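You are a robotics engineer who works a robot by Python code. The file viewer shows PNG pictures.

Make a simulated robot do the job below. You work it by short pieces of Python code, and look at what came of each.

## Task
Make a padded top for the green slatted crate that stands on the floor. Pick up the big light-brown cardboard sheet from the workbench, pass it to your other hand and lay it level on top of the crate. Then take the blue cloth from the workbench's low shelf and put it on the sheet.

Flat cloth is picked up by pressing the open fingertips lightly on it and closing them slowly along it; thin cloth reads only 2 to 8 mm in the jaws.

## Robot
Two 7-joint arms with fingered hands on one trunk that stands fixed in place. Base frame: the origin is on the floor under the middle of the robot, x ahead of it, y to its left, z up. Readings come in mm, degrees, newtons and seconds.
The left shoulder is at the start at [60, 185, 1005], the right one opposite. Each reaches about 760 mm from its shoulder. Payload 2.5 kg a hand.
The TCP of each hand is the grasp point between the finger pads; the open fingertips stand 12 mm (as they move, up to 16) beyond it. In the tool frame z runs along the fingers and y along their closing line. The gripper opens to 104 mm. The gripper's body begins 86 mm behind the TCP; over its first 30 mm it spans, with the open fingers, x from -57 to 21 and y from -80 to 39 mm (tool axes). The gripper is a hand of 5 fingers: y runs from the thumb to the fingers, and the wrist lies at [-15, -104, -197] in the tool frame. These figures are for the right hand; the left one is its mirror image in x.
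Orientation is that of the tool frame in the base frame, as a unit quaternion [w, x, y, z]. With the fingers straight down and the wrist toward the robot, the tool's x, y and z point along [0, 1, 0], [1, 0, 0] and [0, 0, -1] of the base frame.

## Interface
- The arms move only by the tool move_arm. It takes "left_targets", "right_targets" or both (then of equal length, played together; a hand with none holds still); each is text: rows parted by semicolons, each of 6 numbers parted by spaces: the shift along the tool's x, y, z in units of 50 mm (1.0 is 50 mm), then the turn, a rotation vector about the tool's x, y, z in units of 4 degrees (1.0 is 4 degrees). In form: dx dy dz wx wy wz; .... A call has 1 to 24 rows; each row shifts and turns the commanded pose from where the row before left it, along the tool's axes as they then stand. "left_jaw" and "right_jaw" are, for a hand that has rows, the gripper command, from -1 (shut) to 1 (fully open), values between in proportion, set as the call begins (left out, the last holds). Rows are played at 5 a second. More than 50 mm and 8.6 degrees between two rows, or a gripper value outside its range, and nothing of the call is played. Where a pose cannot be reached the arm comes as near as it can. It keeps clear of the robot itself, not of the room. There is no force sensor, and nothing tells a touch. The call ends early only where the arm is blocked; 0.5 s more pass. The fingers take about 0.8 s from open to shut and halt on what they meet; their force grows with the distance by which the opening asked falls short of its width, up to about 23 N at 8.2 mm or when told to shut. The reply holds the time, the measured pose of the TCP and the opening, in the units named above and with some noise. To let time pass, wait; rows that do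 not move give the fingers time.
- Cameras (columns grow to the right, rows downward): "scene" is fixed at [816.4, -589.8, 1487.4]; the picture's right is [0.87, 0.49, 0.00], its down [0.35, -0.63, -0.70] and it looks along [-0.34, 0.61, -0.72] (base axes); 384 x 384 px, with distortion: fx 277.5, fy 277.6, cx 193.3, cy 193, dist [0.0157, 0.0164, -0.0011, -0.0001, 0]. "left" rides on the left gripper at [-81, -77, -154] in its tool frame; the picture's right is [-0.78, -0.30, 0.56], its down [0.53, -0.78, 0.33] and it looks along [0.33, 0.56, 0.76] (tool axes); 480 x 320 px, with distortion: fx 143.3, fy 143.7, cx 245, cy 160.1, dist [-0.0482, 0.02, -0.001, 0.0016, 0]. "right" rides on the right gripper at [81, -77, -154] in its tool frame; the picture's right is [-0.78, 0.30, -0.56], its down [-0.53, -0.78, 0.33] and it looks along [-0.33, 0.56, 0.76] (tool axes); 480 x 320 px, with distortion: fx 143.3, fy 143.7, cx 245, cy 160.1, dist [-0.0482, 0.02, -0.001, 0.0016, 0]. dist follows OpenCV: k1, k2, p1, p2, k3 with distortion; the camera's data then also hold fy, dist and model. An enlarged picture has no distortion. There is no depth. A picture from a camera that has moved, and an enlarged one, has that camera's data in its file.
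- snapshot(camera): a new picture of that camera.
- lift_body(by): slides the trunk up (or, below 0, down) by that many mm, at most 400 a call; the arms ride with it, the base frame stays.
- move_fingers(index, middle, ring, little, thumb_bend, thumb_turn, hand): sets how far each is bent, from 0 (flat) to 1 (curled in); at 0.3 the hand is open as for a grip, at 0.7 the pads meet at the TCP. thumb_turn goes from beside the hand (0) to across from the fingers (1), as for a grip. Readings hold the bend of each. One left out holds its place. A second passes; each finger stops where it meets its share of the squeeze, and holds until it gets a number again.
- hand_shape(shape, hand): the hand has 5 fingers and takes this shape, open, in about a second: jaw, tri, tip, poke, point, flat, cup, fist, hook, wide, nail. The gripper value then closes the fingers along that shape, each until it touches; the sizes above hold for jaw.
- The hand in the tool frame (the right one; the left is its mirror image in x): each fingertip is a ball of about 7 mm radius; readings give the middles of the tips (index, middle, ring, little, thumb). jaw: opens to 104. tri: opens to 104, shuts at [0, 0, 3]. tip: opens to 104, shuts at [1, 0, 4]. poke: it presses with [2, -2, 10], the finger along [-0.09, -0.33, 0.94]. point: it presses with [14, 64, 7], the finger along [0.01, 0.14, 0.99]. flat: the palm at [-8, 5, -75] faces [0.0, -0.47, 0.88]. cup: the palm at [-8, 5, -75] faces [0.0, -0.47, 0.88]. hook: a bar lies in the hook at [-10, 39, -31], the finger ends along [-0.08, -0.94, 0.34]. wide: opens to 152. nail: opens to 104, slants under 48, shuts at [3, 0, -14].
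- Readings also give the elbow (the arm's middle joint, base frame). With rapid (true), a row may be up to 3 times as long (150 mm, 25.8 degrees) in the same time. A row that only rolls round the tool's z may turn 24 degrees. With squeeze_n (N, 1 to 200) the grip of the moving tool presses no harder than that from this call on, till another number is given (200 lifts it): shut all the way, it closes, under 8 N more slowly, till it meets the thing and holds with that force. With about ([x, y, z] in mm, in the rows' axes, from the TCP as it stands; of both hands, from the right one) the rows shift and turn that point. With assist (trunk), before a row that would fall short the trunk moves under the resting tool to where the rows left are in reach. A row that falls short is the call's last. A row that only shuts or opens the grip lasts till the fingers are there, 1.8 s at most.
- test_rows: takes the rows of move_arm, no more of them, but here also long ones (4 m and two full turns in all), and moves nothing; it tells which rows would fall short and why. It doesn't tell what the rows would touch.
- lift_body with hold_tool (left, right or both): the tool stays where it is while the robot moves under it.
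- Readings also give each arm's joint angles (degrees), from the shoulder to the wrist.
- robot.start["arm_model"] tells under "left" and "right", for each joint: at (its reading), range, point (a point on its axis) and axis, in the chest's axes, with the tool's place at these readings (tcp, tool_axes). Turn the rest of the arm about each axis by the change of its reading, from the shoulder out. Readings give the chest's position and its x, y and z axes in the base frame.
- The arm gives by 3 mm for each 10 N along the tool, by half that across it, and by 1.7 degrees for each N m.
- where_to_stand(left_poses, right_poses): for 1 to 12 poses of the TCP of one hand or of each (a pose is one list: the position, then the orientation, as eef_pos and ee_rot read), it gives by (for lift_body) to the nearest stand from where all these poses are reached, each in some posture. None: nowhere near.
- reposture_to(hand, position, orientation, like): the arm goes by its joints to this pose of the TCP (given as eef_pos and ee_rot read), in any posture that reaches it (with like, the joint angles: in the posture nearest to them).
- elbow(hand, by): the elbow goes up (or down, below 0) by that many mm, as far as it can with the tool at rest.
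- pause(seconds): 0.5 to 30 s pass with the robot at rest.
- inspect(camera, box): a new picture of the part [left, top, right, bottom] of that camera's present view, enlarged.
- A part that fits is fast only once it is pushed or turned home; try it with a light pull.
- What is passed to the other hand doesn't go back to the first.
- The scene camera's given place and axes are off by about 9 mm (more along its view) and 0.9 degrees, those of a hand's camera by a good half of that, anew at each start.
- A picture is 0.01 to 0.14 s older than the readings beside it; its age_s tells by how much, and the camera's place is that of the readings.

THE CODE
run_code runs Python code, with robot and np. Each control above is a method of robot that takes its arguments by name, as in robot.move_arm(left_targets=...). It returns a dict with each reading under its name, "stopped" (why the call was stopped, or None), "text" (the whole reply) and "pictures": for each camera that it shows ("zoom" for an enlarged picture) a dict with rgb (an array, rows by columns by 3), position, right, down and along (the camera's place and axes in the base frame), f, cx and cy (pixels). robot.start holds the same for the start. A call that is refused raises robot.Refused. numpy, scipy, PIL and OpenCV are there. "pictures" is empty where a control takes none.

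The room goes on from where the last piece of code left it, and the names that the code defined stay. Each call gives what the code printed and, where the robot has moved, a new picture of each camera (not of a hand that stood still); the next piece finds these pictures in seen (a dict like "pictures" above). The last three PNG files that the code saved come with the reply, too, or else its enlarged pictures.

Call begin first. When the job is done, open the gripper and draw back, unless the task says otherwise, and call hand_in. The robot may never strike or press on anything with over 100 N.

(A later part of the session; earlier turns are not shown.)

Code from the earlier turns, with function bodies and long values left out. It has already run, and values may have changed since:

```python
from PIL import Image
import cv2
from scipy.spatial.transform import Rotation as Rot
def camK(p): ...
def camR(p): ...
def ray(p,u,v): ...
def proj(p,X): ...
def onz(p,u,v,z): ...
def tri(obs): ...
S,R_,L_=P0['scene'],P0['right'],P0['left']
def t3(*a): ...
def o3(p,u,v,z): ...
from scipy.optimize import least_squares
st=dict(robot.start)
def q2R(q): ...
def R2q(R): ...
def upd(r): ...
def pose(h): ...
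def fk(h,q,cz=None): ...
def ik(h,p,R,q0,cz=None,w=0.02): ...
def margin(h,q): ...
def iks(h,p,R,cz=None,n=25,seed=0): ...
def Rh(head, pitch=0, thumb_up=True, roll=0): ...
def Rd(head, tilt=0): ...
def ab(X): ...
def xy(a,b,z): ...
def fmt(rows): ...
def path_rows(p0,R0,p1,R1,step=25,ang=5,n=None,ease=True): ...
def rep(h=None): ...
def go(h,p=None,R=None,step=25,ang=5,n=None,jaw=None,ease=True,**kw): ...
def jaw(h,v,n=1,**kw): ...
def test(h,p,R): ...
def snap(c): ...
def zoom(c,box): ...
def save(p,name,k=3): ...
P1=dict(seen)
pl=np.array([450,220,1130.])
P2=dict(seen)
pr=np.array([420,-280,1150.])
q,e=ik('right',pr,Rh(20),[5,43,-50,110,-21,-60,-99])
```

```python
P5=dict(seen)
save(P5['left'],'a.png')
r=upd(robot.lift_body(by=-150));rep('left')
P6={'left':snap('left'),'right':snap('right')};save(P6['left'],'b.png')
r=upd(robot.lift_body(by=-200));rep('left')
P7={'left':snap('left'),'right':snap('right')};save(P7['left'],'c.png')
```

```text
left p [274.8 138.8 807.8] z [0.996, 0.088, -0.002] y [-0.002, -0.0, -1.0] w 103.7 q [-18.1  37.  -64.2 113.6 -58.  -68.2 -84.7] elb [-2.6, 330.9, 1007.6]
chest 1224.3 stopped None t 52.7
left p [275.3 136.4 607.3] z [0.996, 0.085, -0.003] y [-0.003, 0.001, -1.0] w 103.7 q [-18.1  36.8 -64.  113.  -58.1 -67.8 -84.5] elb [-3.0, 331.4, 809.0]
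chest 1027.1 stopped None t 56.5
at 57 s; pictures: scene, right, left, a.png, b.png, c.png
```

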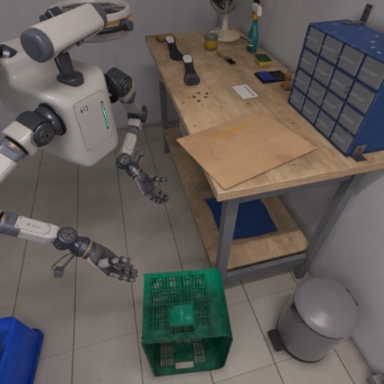

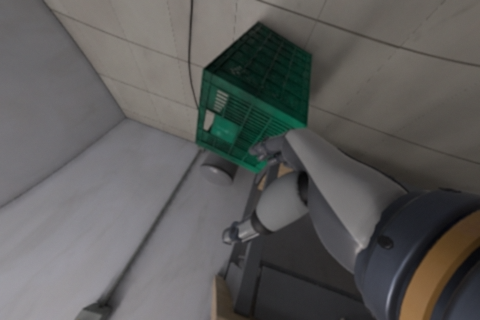

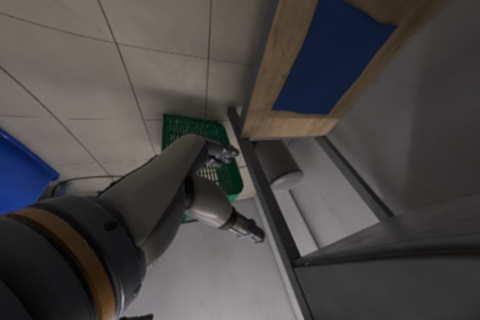

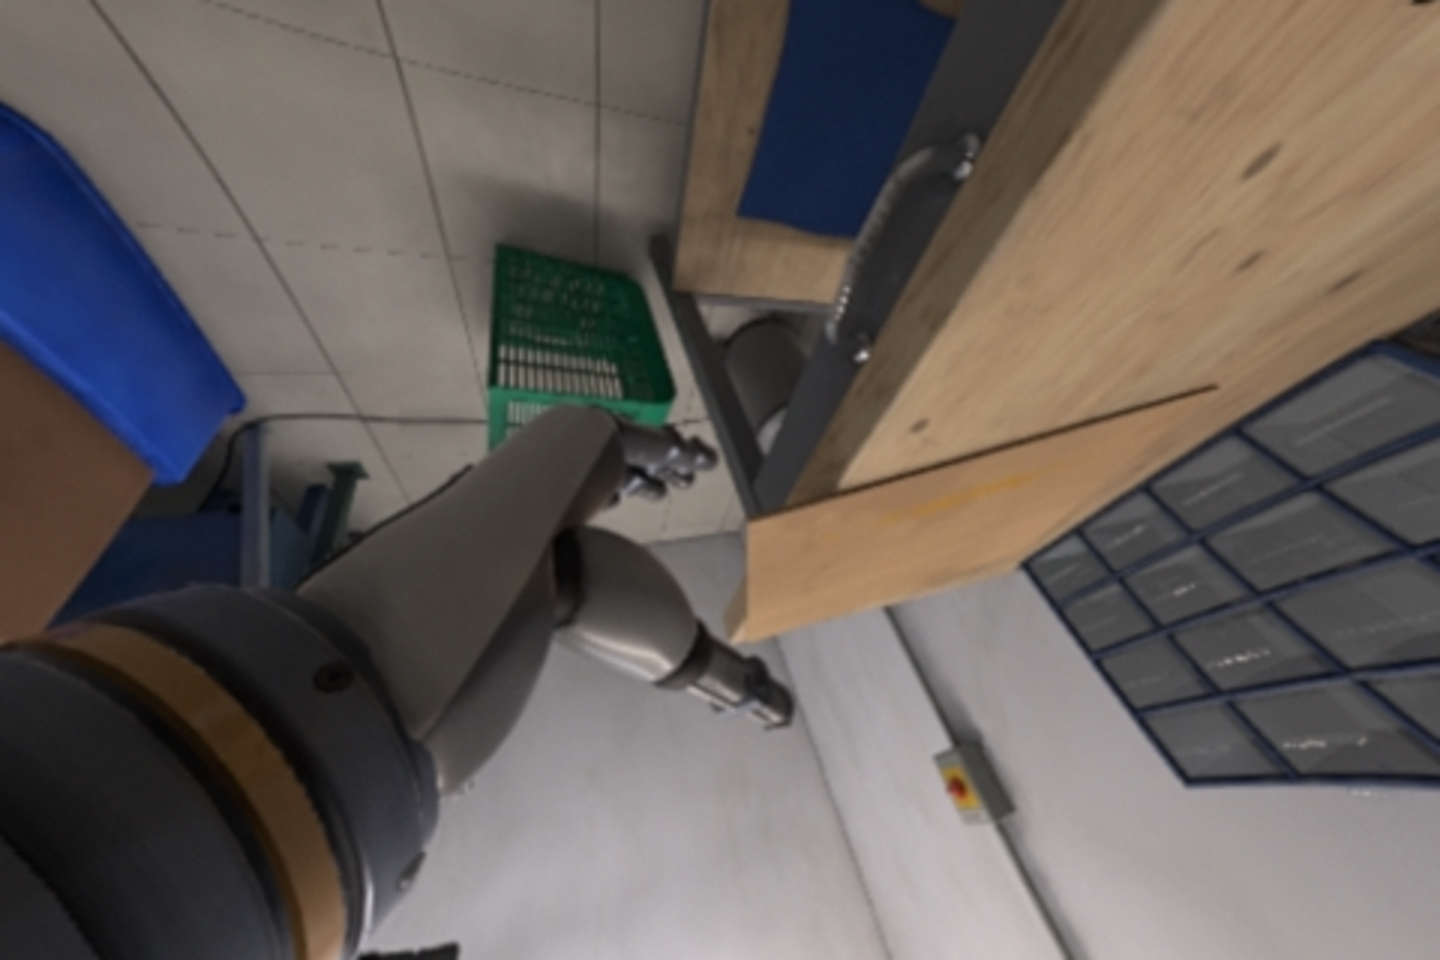

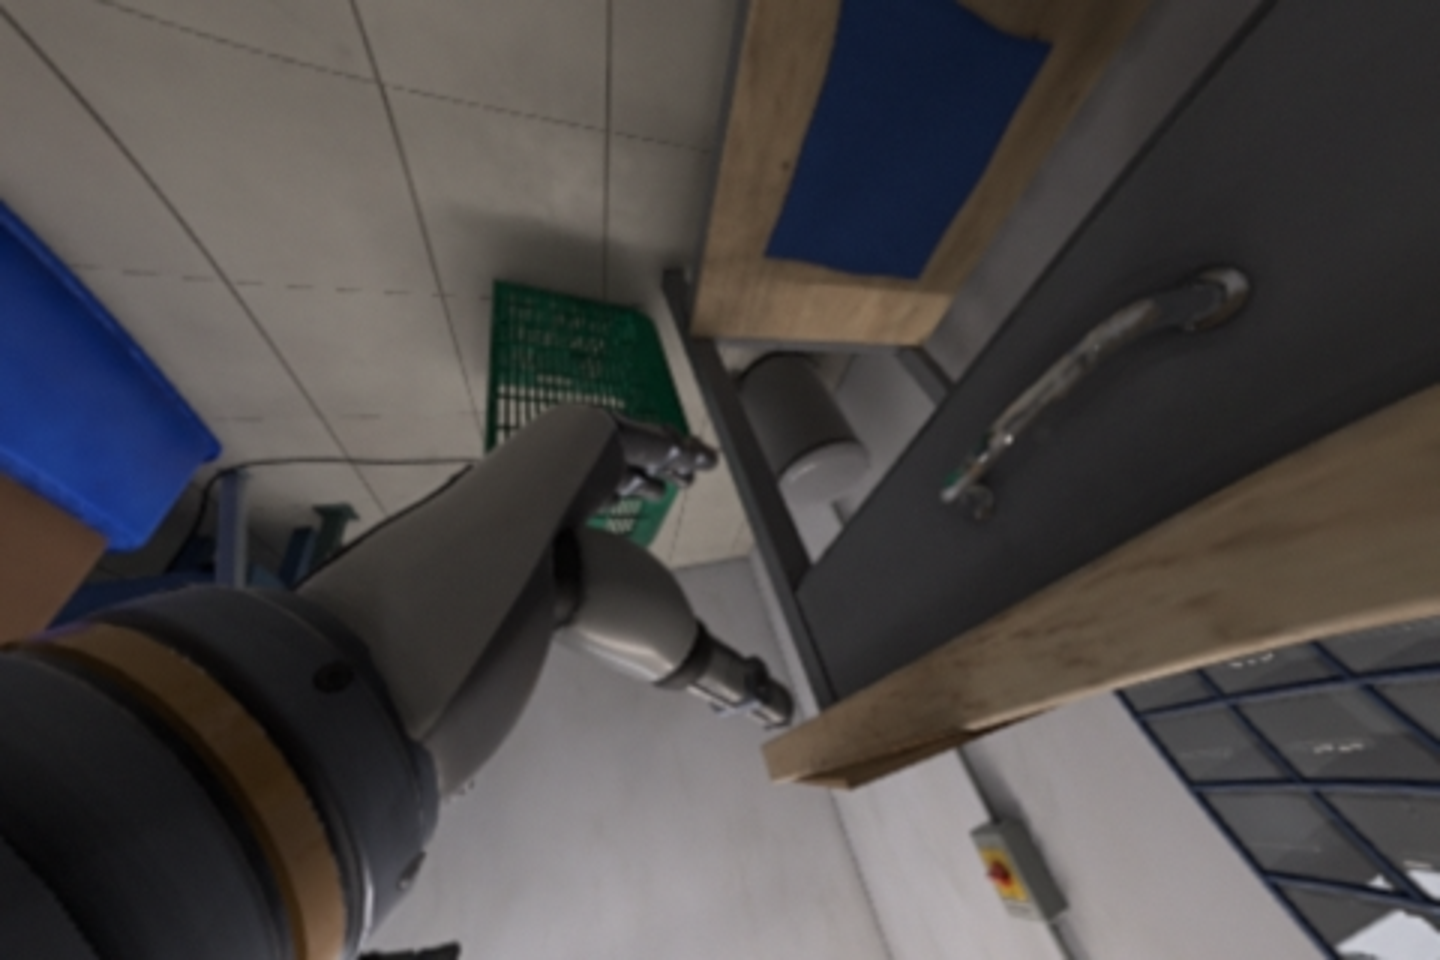

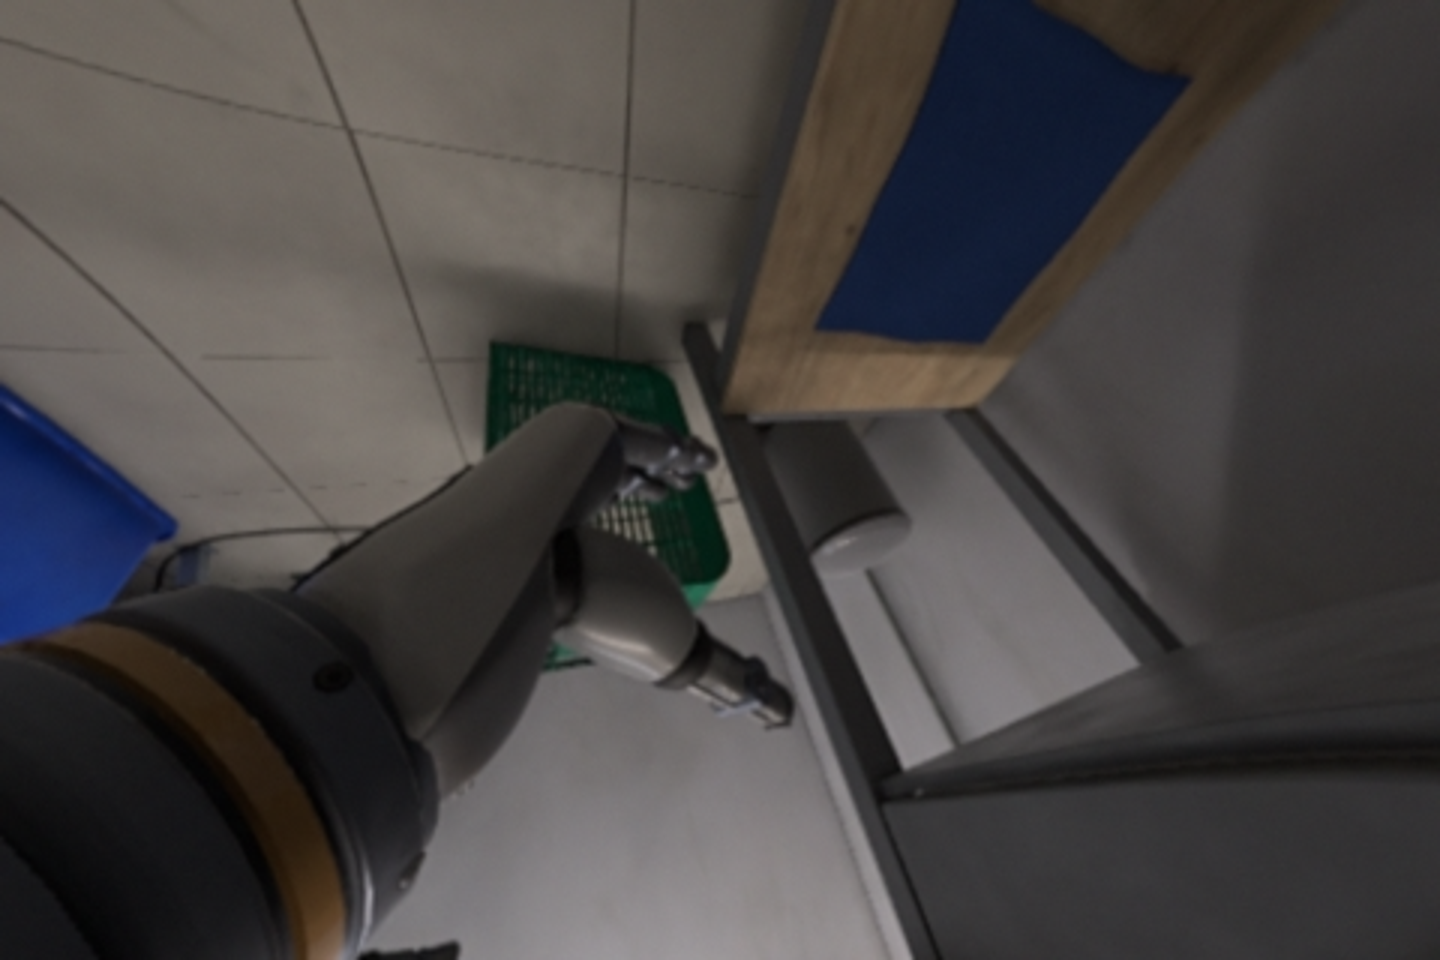

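```python
A,B,C=P5['left'],P6['left'],P7['left']
def tt(nm,*a):
    X,e=t3(*a);print(nm,X,'ab',ab(X),'err',e);return X
tt('sheet NL',(A,749,521),(B,851,788),(L_,1129,570),(P2['left'],420,246))
tt('sheet NL+S',(A,749,521),(B,851,788),(L_,1129,570),(S,530,419))
tt('sheet FL',(A,1218,387),(L_,698,561),(P2['left'],968,204))
tt('bench corner',(B,773,781),(L_,1101,246),(R_,581,516))
tt('handle near end',(A,968,150),(B,1228,292))
tt('handle far end',(A,860,352),(B,975,502))
tt('drawer low corner',(B,800,592),(C,884,806),(A,755,490))
tt('cloth FR',(A,738,215),(B,765,256),(C,815,329))
tt('cloth BR',(B,917,279),(C,983,343),(S,833,692))
tt('cloth BL',(B,1053,44),(C,1193,79))
tt('foot',(A,651,240),(B,663,271),(C,683,328))
tt('shelf corner',(A,673,290),(B,692,335),(C,722,413))
tt('crate floor corner',(A,497,244),(B,495,281),(C,490,341),(L_,1212,556))
save(P7['right'],'a.png');save(P5['right'],'b.png');save(P1['right'],'c.png')
```

```text
sheet NL [348.1 126.7 901.1] ab [ 335.8 -156.6  901.1] err [3.4 2.7 7.4 1.5]
sheet NL+S [348.6 124.9 897.6] ab [ 334.8 -158.2  897.6] err [3.5 4.  8.5 7.2]
sheet FL [545.1 476.4 900.9] ab [722.3 -48.6 900.9] err [3.  6.9 4.7]
bench corner [599.3 -35.5 893.1] ab [ 398.7 -448.8  893.1] err [4.3 4.7 1.9]
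handle near end [290.  339.4 801.1] ab [445.   34.9 801.1] err [0.2 0.2]
handle far end [392.2 246.9 793.1] ab [ 451.9 -102.8  793.1] err [0.8 0.8]
drawer low corner [571.9  70.7 736.4] ab [ 454.4 -354.4  736.4] err [2.7 0.8 2.1]
cloth FR [530.2 241.7 247.6] ab [ 545.8 -204.   247.6] err [2.3 1.6 0.8]
cloth BR [773.5 461.4 233.2] ab [ 873.2 -220.7  233.2] err [ 4.4  8.6 13. ]
cloth BL [533.  683.  256.8] ab [859.8 106.1 256.8] err [0.4 0.4]
foot [570.4  61.7  10.6] ab [ 447.  -359.7   10.6] err [2.  1.1 2. ]
shelf corner [569.4  68.3 242.6] ab [ 450.9 -354.3  242.6] err [1.1 1.7 0.6]
crate floor corner [ 382.1 -200.   -11.7] ab [ 128.8 -411.6  -11.7] err [ 3.6  5.3  4.  11.7]
at 57 s; pictures: a.png, b.png, c.png
```

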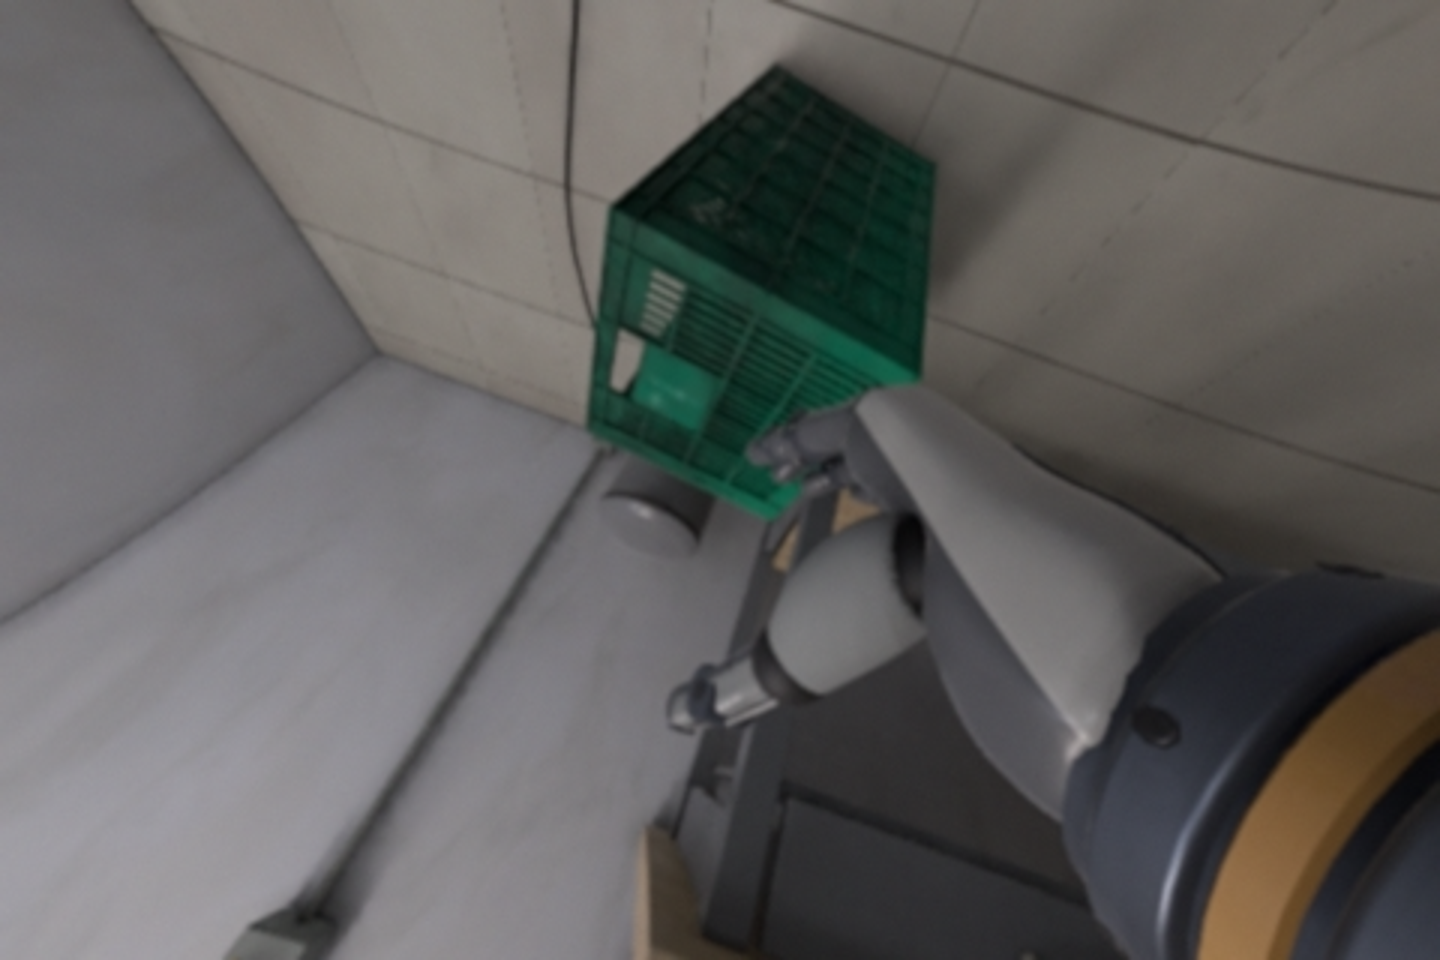

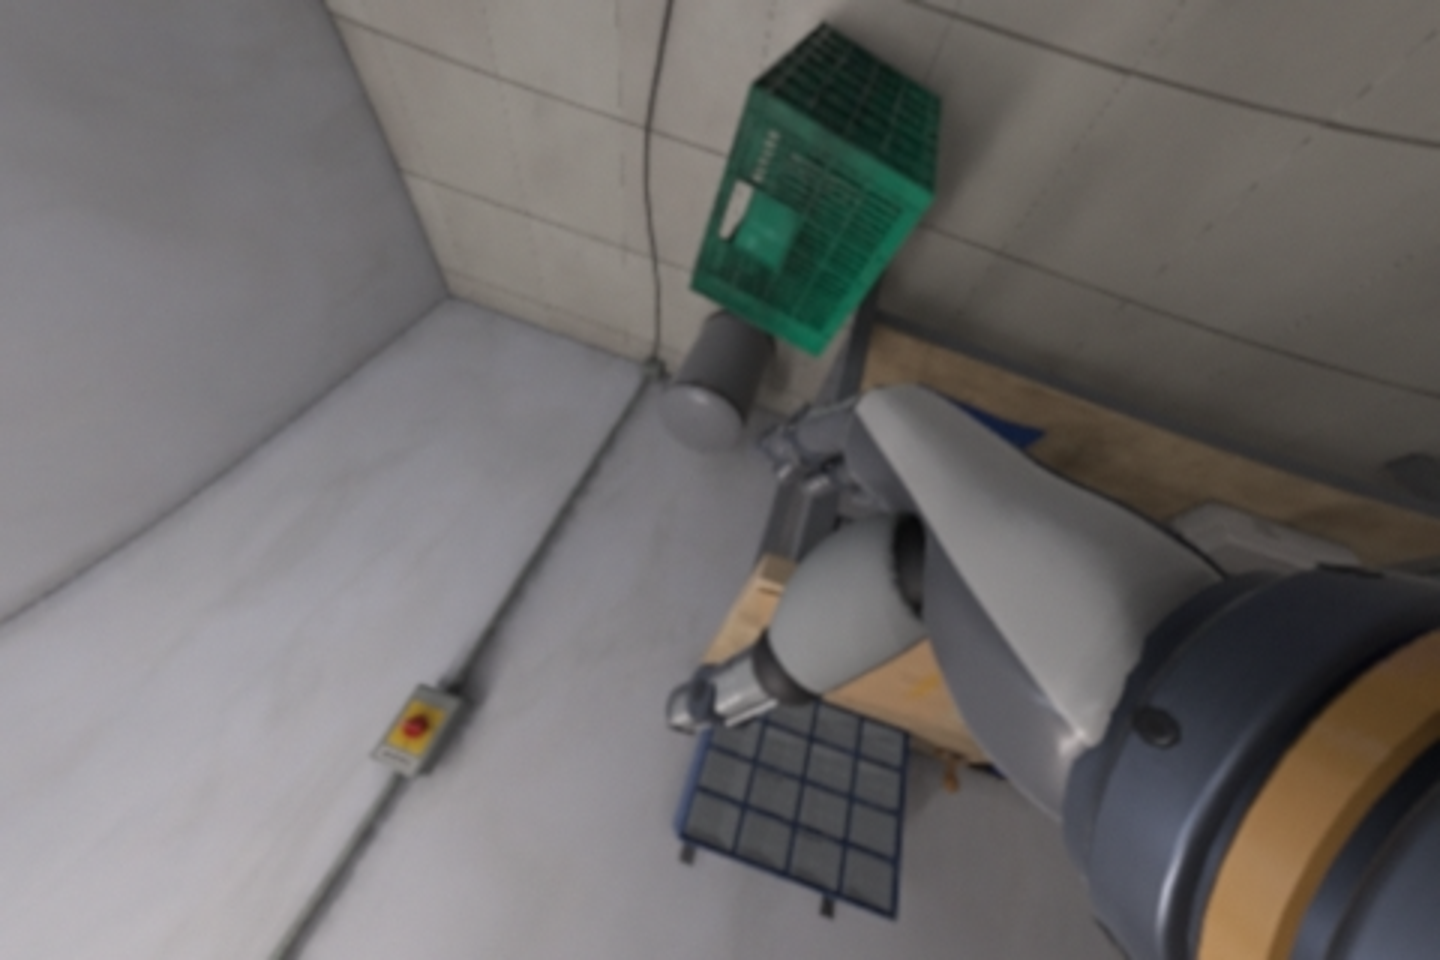

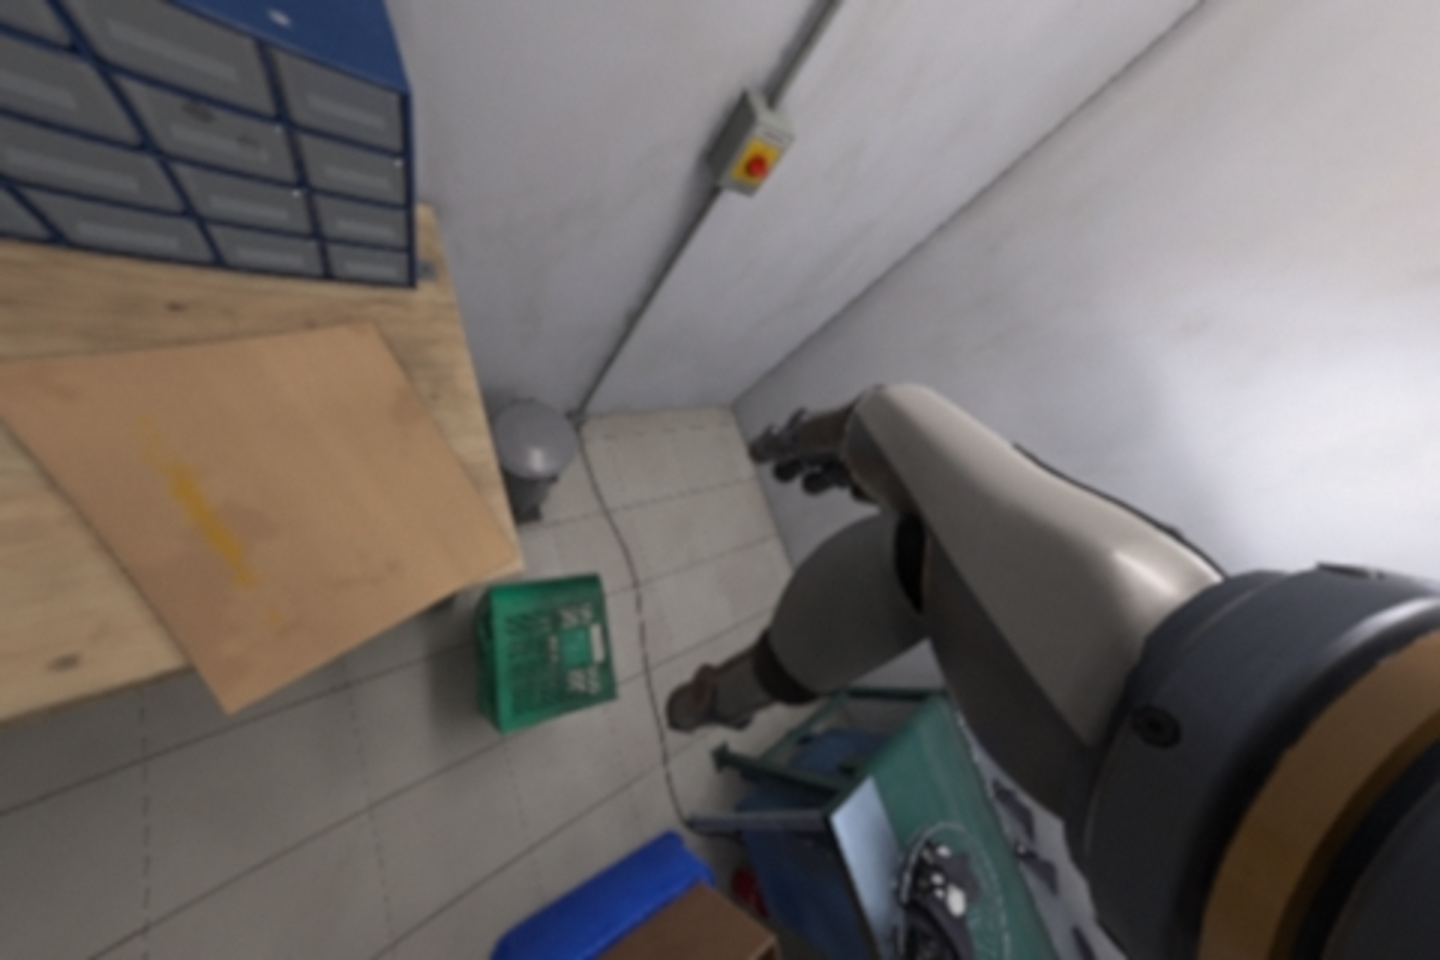

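```python
V={'S':('scene',S),'L0':('left',L_),'R0':('right',R_),'A':('left',A),'B':('left',B),'C':('left',C),'L2':('left',P2['left']),'R1':('right',P1['right']),'R5':('right',P5['right']),'R7':('right',P7['right'])}
OBS={
'shNL':dict(A=(749,521),B=(851,788),L0=(1129,570),L2=(420,246),S=(530,419),R1=(230,714)),
'shNR':dict(S=(675,567),L0=(1077,253),R0=(571,495),R1=(517,552)),
'shFR':dict(S=(952,445),L0=(728,352),R0=(338,112),R1=(370,323)),
'shFL':dict(S=(783,335),L0=(698,561),A=(1218,387),L2=(968,204)),
'bench':dict(S=(655,583),B=(773,781),L0=(1101,246),R0=(581,516),R1=(523,567),R7=(648,828)),
'f_crNL':dict(A=(497,244),B=(495,281),C=(490,341),L0=(1212,556),R0=(492,720),R7=(937,165),R5=(941,100)),
'f_crNR':dict(S=(465,1128),R7=(779,65),R5=(826,24)),
'crNL':dict(S=(432,823),L0=(1336,489),R0=(527,756),R7=(921,378),R5=(934,196),R1=(501,733),A=(488,388)),
'crNR':dict(S=(425,1020),L0=(1438,312),R7=(611,208),R5=(754,84),R1=(617,698)),
'clFR':dict(A=(738,215),B=(765,256),C=(815,329)),
'clBR':dict(B=(917,279),C=(983,343),S=(833,692)),
'clBL':dict(B=(1053,44),C=(1193,79)),
'clFL':dict(S=(615,597),R5=(1045,432)),
'f_foot':dict(A=(651,240),B=(663,271),C=(683,328)),
'cabB':dict(S=(1038,469),R0=(411,88),R1=(416,287),L0=(712,320),A=(1022,566)),
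'cabT':dict(L0=(548,151),R1=(410,92),A=(1186,784),R5=(677,835)),
'cabTL':dict(S=(930,72),R5=(897,918)),
'shelf':dict(A=(673,290),B=(692,335),C=(722,413)),
}
CAL={k:np.zeros(6) for k in ['scene','left','right']}
def cor(p,cam,c=None):
    c=CAL[cam] if c is None else c
    R=camR(p);q=dict(p)
    q['position']=np.array(p['position'])+R.T@c[:3]
    R2=(R.T@Rot.from_rotvec(np.radians(c[3:])).as_matrix()).T
    q['right'],q['down'],q['along']=R2;return q
def ba():
    names=list(OBS);X0=[t3(*[(V[k][1],*uv) for k,uv in OBS[n].items()])[0] for n in names]
    cams=['scene','left','right'];sig={'scene':[6,6,10,.6,.6,.6],'left':[3,3,5,.35,.35,.35],'right':[3,3,5,.35,.35,.35]}
    def f(x):
        c={k:x[6*i:6*i+6] for i,k in enumerate(cams)};X=x[18:].reshape(-1,3);res=[c[k]/sig[k] for k in cams]
        cv={k:cor(v[1],v[0],c[v[0]]) for k,v in V.items()}
        for n,Xi in zip(names,X):
            for k,uv in OBS[n].items(): res.append((proj(cv[k],Xi)[0]-((np.array(uv)+.5)/3-.5))/0.7)
            if n.startswith('f_'): res.append([Xi[2]/2])
        sh=[X[names.index(n)][2] for n in ['shNL','shNR','shFR','shFL']];res.append((np.array(sh)-np.mean(sh))/1)
        return np.concatenate(res)
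    s=least_squares(f,np.r_[np.zeros(18),np.ravel(X0)],loss='soft_l1')
    for i,k in enumerate(cams): CAL[k]=s.x[6*i:6*i+6];print(k,np.round(CAL[k],2).tolist())
    PT=dict(zip(names,s.x[18:].reshape(-1,3)))
    for n in names: print(n,PT[n],ab(PT[n]))
    print('rms',np.sqrt(np.mean(s.fun**2)));return PT
PT=ba()
```

```text
scene [0.91, 0.39, 2.05, 0.86, 0.12, -0.65]
left [2.11, -1.4, -4.63, -0.11, 0.24, -0.0]
right [-1.08, 3.54, -0.52, 0.05, 0.18, -0.09]
shNL [345.7 128.3 904.4] [ 335.2 -153.7  904.4]
shNR [604.6 -18.2 904. ] [ 414.6 -440.4  904. ]
shFR [802.4 331.6 904.8] [ 801.9 -333.   904.8]
shFL [540.  476.8 904.6] [719.  -44.7 904.6]
bench [596.5 -35.9 888.9] [ 396.4 -447.2  888.9]
f_crNL [ 378.6 -193.1    0.1] [ 131.2 -404.2    0.1]
f_crNR [ 522.2 -398.4   -0.4] [  87.5 -650.9   -0.4]
crNL [ 376.8 -195.1  467.5] [ 128.5 -404.3  467.5]
crNR [ 520.5 -401.3  470.5] [  84.3 -651.8  470.5]
clFR [531.3 246.6 248.4] [ 550.  -201.3  248.4]
clBR [765.7 469.4 248.1] [ 873.3 -209.5  248.1]
clBL [529.9 687.6 261.4] [860.9 111.5 261.4]
clFL [308.3 468.  261.6] [548.9 112.9 261.6]
f_foot [578.6  64.3   0.1] [ 454.6 -363.7    0.1]
cabB [895.3 332.9 904.4] [ 868.5 -397.7  904.4]
cabT [ 896.5  332.5 1198.4] [ 869.  -398.8 1198.4]
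cabTL [ 613.7  622.5 1201.7] [ 874.1    6.2 1201.7]
shelf [571.5  72.8 243.1] [ 455.6 -352.6  243.1]
rms 5.6800870942188695
at 57 s; pictures: none, as the robot has not moved
```

```python
def resid():
    for n in OBS:
        for k,uv in OBS[n].items():
            e=proj(cor(V[k][1],V[k][0]),PT[n])[0]-((np.array(uv)+.5)/3-.5)
            if np.linalg.norm(e)>1.2: print(n,k,e)
resid()
r=upd(robot.lift_body(by=904-st['left_eef_pos'][2]));rep()
```

```text
shNR R1 [-0.3  1.7]
bench B [-1.1 -2.8]
bench L0 [-0.2  2.8]
bench R7 [-2.9 51.5]
f_crNR R5 [-0.2 -1.3]
crNR S [-0.   1.3]
crNR R7 [1.  0.8]
left p [274.2 137.2 901.8] z [0.997, 0.082, -0.002] y [-0.002, 0.002, -1.0] w 103.7 q [-18.1  37.1 -64.2 113.8 -57.9 -68.3 -84.9] elb [-1.6, 334.9, 1100.3]
right p [ 419.5 -281.8  965.3] z [0.938, 0.347, -0.001] y [-0.001, -0.001, -1.0] w 95.0 q [-11.4  74.9 -37.4 110.4 -31.  -13.6 -86.8] elb [59.0, -442.1, 1235.2]
chest 1320.2 stopped None t 62.8
at 63 s; pictures: scene, right, left
```

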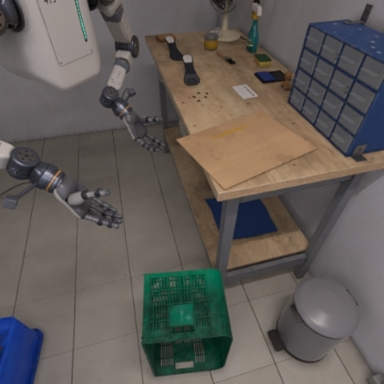

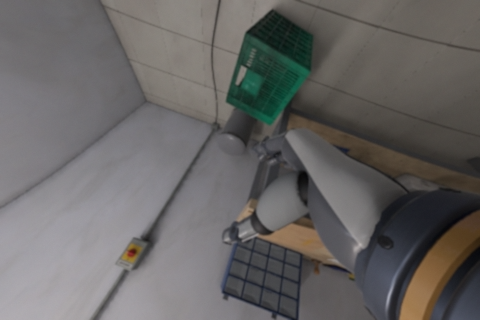

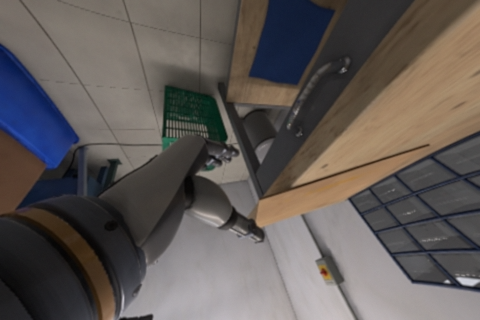

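```python
del OBS['bench']['R7']
PT=ba();resid()
P8=dict(seen)
def mark(p,cam,pts,name,k=3,col=(255,0,0)):
    im=cv2.resize(p['rgb'],None,fx=k,fy=k,interpolation=cv2.INTER_CUBIC).copy()
    for u,v in proj(cor(p,cam),pts):
        if abs(u)<5000 and abs(v)<5000: cv2.circle(im,(int(round((u+.5)*k-.5)),int(round((v+.5)*k-.5))),4,col,1)
    Image.fromarray(im).save(name)
def tips(h):
    p,R=pose(h);return p+np.array(st[h+'_fingertips'])@R.T
mark(P8['left'],'left',np.vstack([tips('left'),PT['shNL'],PT['shFL'],PT['shNR']]),'a.png')
z=zoom('left',[200,130,320,250]);print({k:v for k,v in z.items() if k!='rgb'});save(z,'b.png',2)
z=zoom('scene',[130,95,210,175]);save(z,'c.png',2)
```

```text
scene [1.91, -3.65, 2.87, 0.64, 0.12, -0.62]
left [2.2, -1.33, -3.98, -0.13, 0.25, -0.07]
right [0.49, 1.7, 1.95, 0.09, 0.04, -0.26]
shNL [346.7 128.  904.1] [ 335.7 -154.6  904.1]
shNR [606.  -18.2 904. ] [ 415.6 -441.4  904. ]
shFR [803.1 331.4 904.6] [ 802.2 -333.5  904.6]
shFL [540.4 476.7 904.2] [719.2 -45.  904.2]
bench [597.6 -36.5 896.2] [ 396.7 -448.4  896.2]
f_crNL [ 380.1 -194.4   -0.2] [ 131.3 -406.3   -0.2]
f_crNR [ 523.9 -399.8   -0.4] [  87.8 -653.1   -0.4]
crNL [ 377.8 -196.1  465.9] [ 128.5 -405.9  465.9]
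crNR [ 521.2 -401.6  469.7] [  84.6 -652.5  469.7]
clFR [531.8 246.3 248.1] [ 550.1 -201.9  248.1]
clBR [767.4 469.6 246.2] [ 874.7 -210.6  246.2]
clBL [529.6 686.7 261.2] [860.  111.1 261.2]
clFL [310.9 465.2 259.8] [548.8 109.2 259.8]
f_foot [579.2  63.7   0. ] [ 454.6 -364.5    0. ]
cabB [895.8 333.1 904. ] [ 869.  -397.9  904. ]
cabT [ 897.1  333.2 1197.6] [ 870.  -398.8 1197.6]
cabTL [ 614.3  627.  1198. ] [ 877.7    9.  1198. ]
shelf [572.3  72.4 242.7] [ 455.8 -353.5  242.7]
rms 0.582908847890588
shNR R1 [-0.4  1.8]
f_crNR R5 [-0.1 -1.3]
crNR S [-0.1  1.6]
{'position': array([114.1, 202.4, 979.7]), 'right': array([0.5, 0.8, 0.3]), 'down': array([ 0.4, -0.5,  0.8]), 'along': array([ 0.8, -0.3, -0.6]), 'f': 375.4, 'cx': 200.0, 'cy': 79.2, 'age_s': 0.057}
at 65 s; pictures: a.png, b.png, c.png
```

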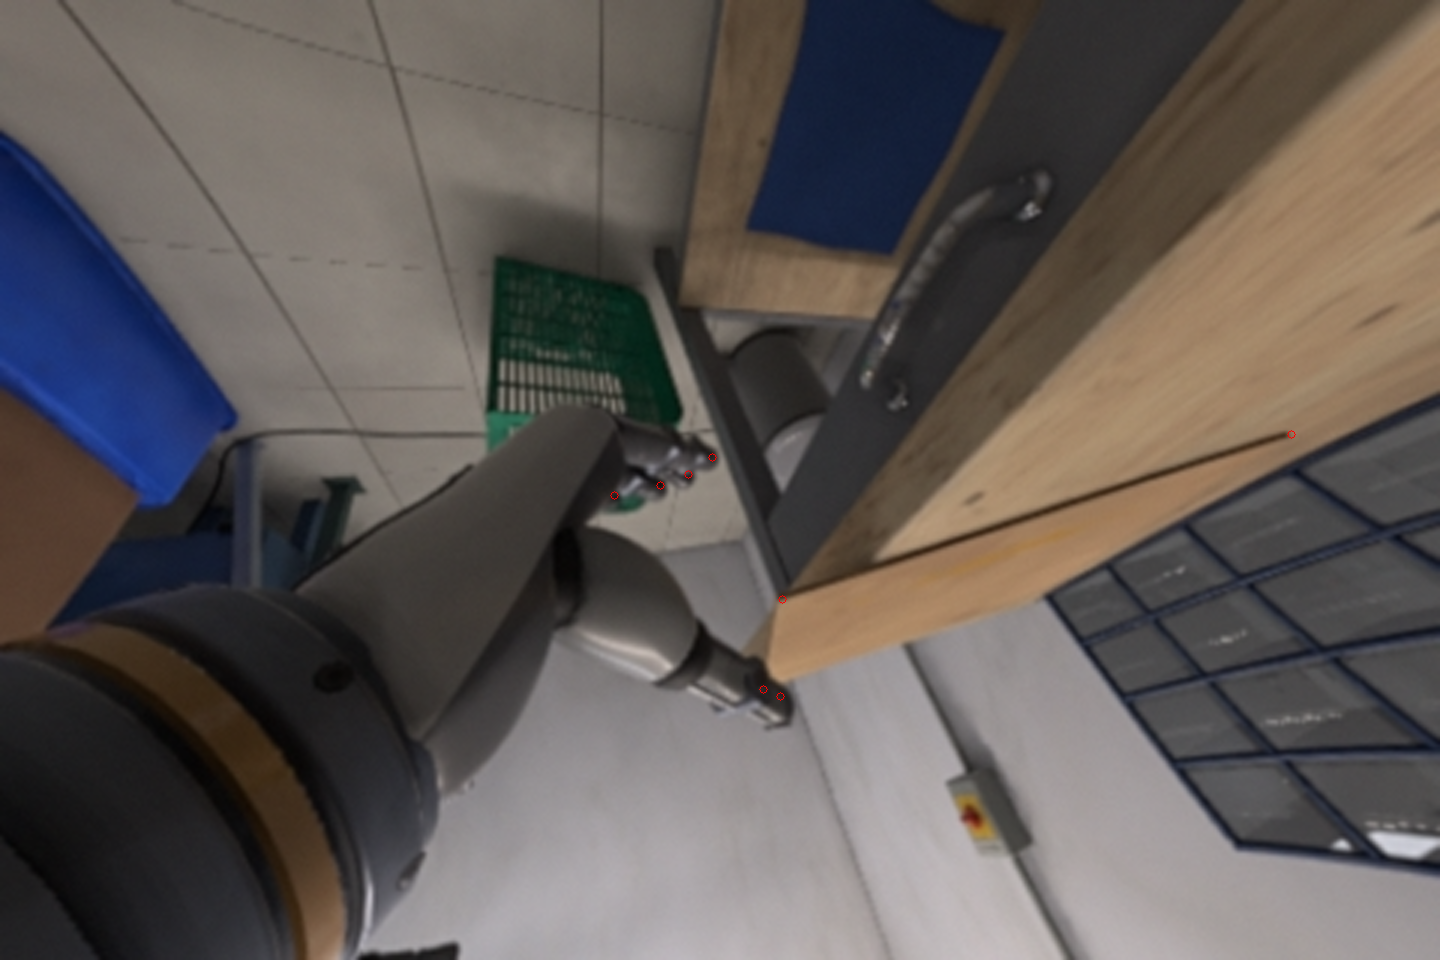

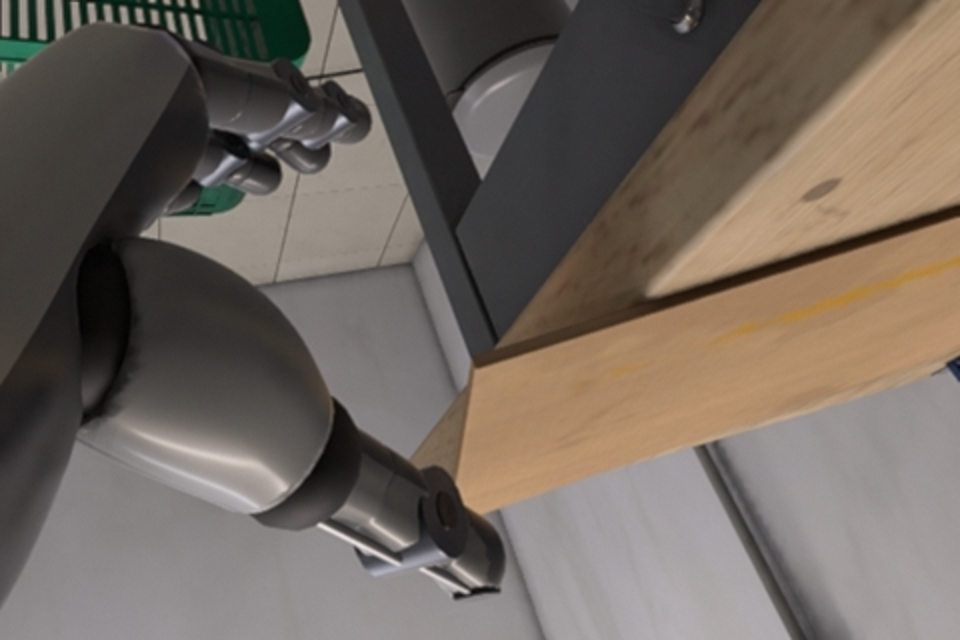

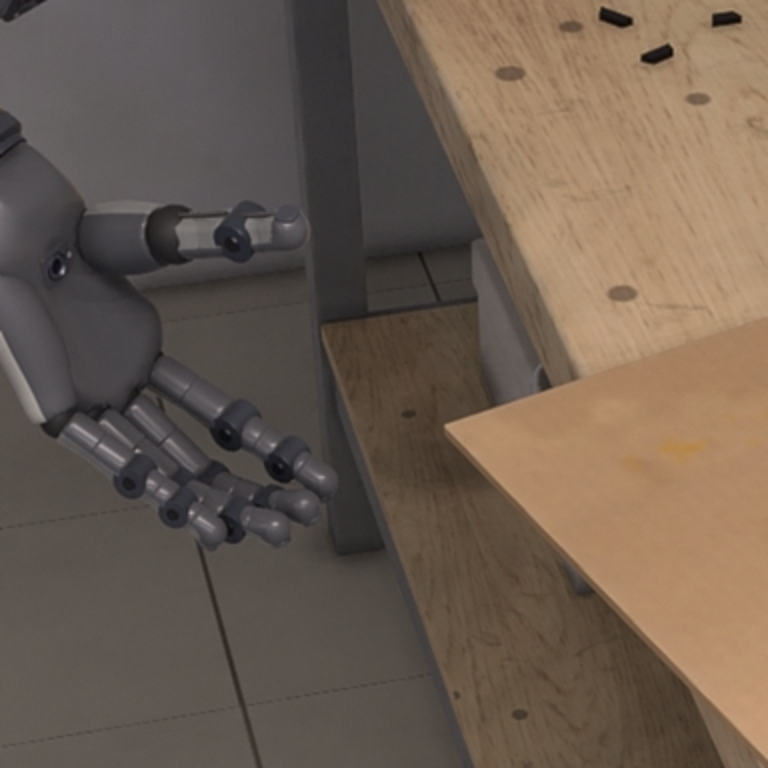

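```python
NL=PT['shNL'];Csh=np.mean([PT[k] for k in['shNL','shNR','shFR','shFL']],0)
dg=(Csh-NL);dg[2]=0;dg/=np.linalg.norm(dg);hd=np.degrees(np.arctan2(dg[1],dg[0]));print(hd)
Rg=Rh(hd)
pg=NL+45*dg-4*Rg[:,0];pg[2]=902;print(pg,ab(pg))
print(test('left',pg-70*dg,Rg))
go('left',pg-70*dg,Rg,jaw=0.0);rep('left')
go('left',pg,Rg,step=12);rep('left');print(tips('left'),[ab(t) for t in tips('left')])
z=zoom('left',[200,130,320,250]);save(z,'b.png',2)
z=zoom('scene',[145,105,215,175]);save(z,'c.png',2)
```

```text
24.04842263249455
[386.2 150.  902. ] [ 379.2 -167.   902. ]
every row is in reach
left fingertips at the last pose, as now bent (base frame): [[323.0, 128.0, 845.0], [331.0, 113.0, 844.0], [335.0, 96.0, 843.0], [324.0, 74.0, 846.0], [325.0, 122.0, 962.0]]
left p [323.9 120.7 903.8] z [0.91, 0.416, -0.003] y [-0.003, 0.0, -1.0] w 52.0 q [-11.1  16.7 -57.6 103.2 -54.  -80.8 -88.6] elb [19.2, 248.8, 1060.5]
chest 1320.3 stopped None t 68.9
left p [384.5 151.4 900.8] z [0.914, 0.406, -0.003] y [-0.003, -0.002, -1.0] w 52.0 q [ -4.   19.2 -51.7 100.3 -44.8 -74.8 -92.3] elb [54.2, 257.4, 1060.5]
chest 1320.3 stopped None t 71.0
[[385.9 159.  867.7]
 [392.7 142.8 868. ]
 [395.  127.  866.8]
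 [390.6 108.7 866. ]
 [387.2 152.6 934.7]] [array([ 385.3, -160.4,  867.7]), array([ 378.6, -176.7,  868. ]), array([ 369.1, -189.6,  866.8]), array([ 353. , -199.3,  866. ]), array([ 381.7, -165.9,  934.7])]
at 72 s; pictures: scene, right, left, b.png, c.png
```

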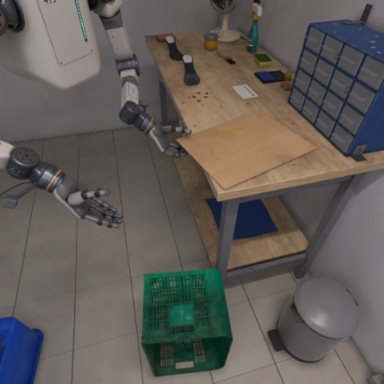

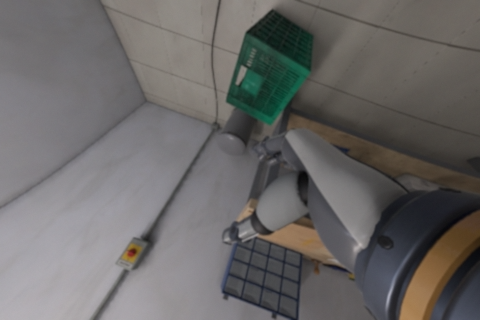

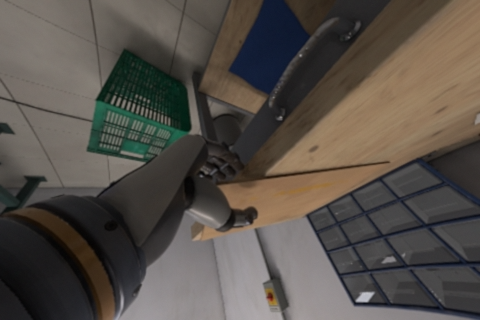

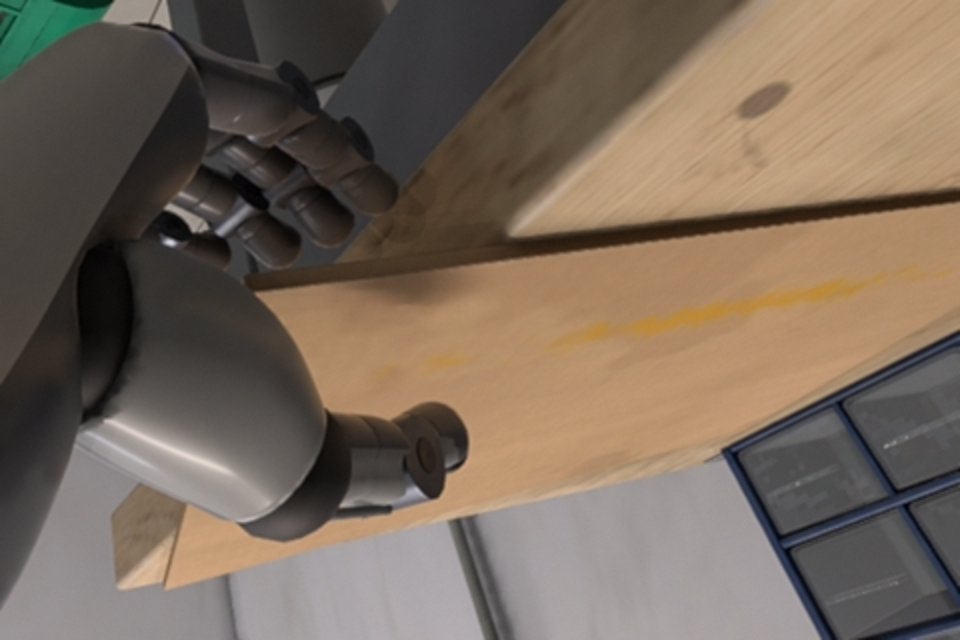

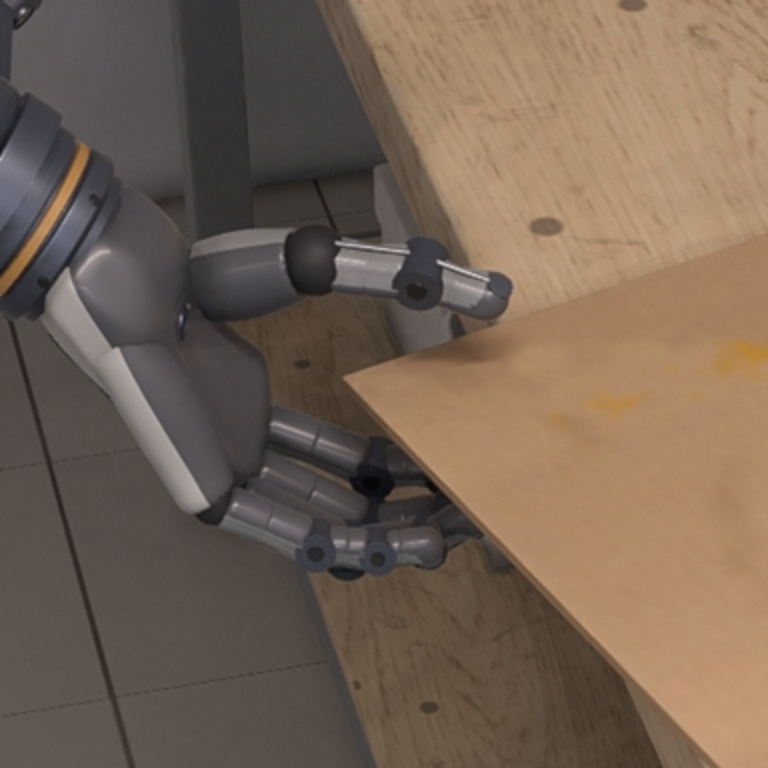

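```python
go('left',pg,Rg,n=2,jaw=-0.7);rep('left')
r=jaw('left',-1,n=4);rep('left');print(st['left_bend'],st['left_fingertips'])
z=zoom('left',[180,130,300,250]);save(z,'b.png',2)
z=zoom('scene',[145,105,215,175]);save(z,'c.png',2)
```

```text
left p [387.1 149.9 901.8] z [0.915, 0.403, 0.006] y [0.005, 0.003, -1.0] w 18.7 q [ -3.8  18.7 -51.9  99.8 -45.4 -75.  -92.1] elb [54.1, 256.4, 1054.9]
chest 1320.3 stopped None t 74.4
left p [387.1 149.8 901.9] z [0.915, 0.404, 0.008] y [0.005, 0.008, -1.0] w 0.0 q [ -3.7  18.7 -52.   99.8 -45.5 -75.1 -92.3] elb [54.1, 256.4, 1054.9]
chest 1320.3 stopped None t 76.0
[0.7, 0.71, 0.71, 0.71, 0.68, 1.0] [[-8.6, 3.8, 4.4], [12.1, 4.4, 2.7], [27.6, 3.0, 1.0], [42.3, 3.2, -11.7], [-1.2, -9.9, 3.0]]
at 76 s; pictures: scene, left, b.png, c.png
```

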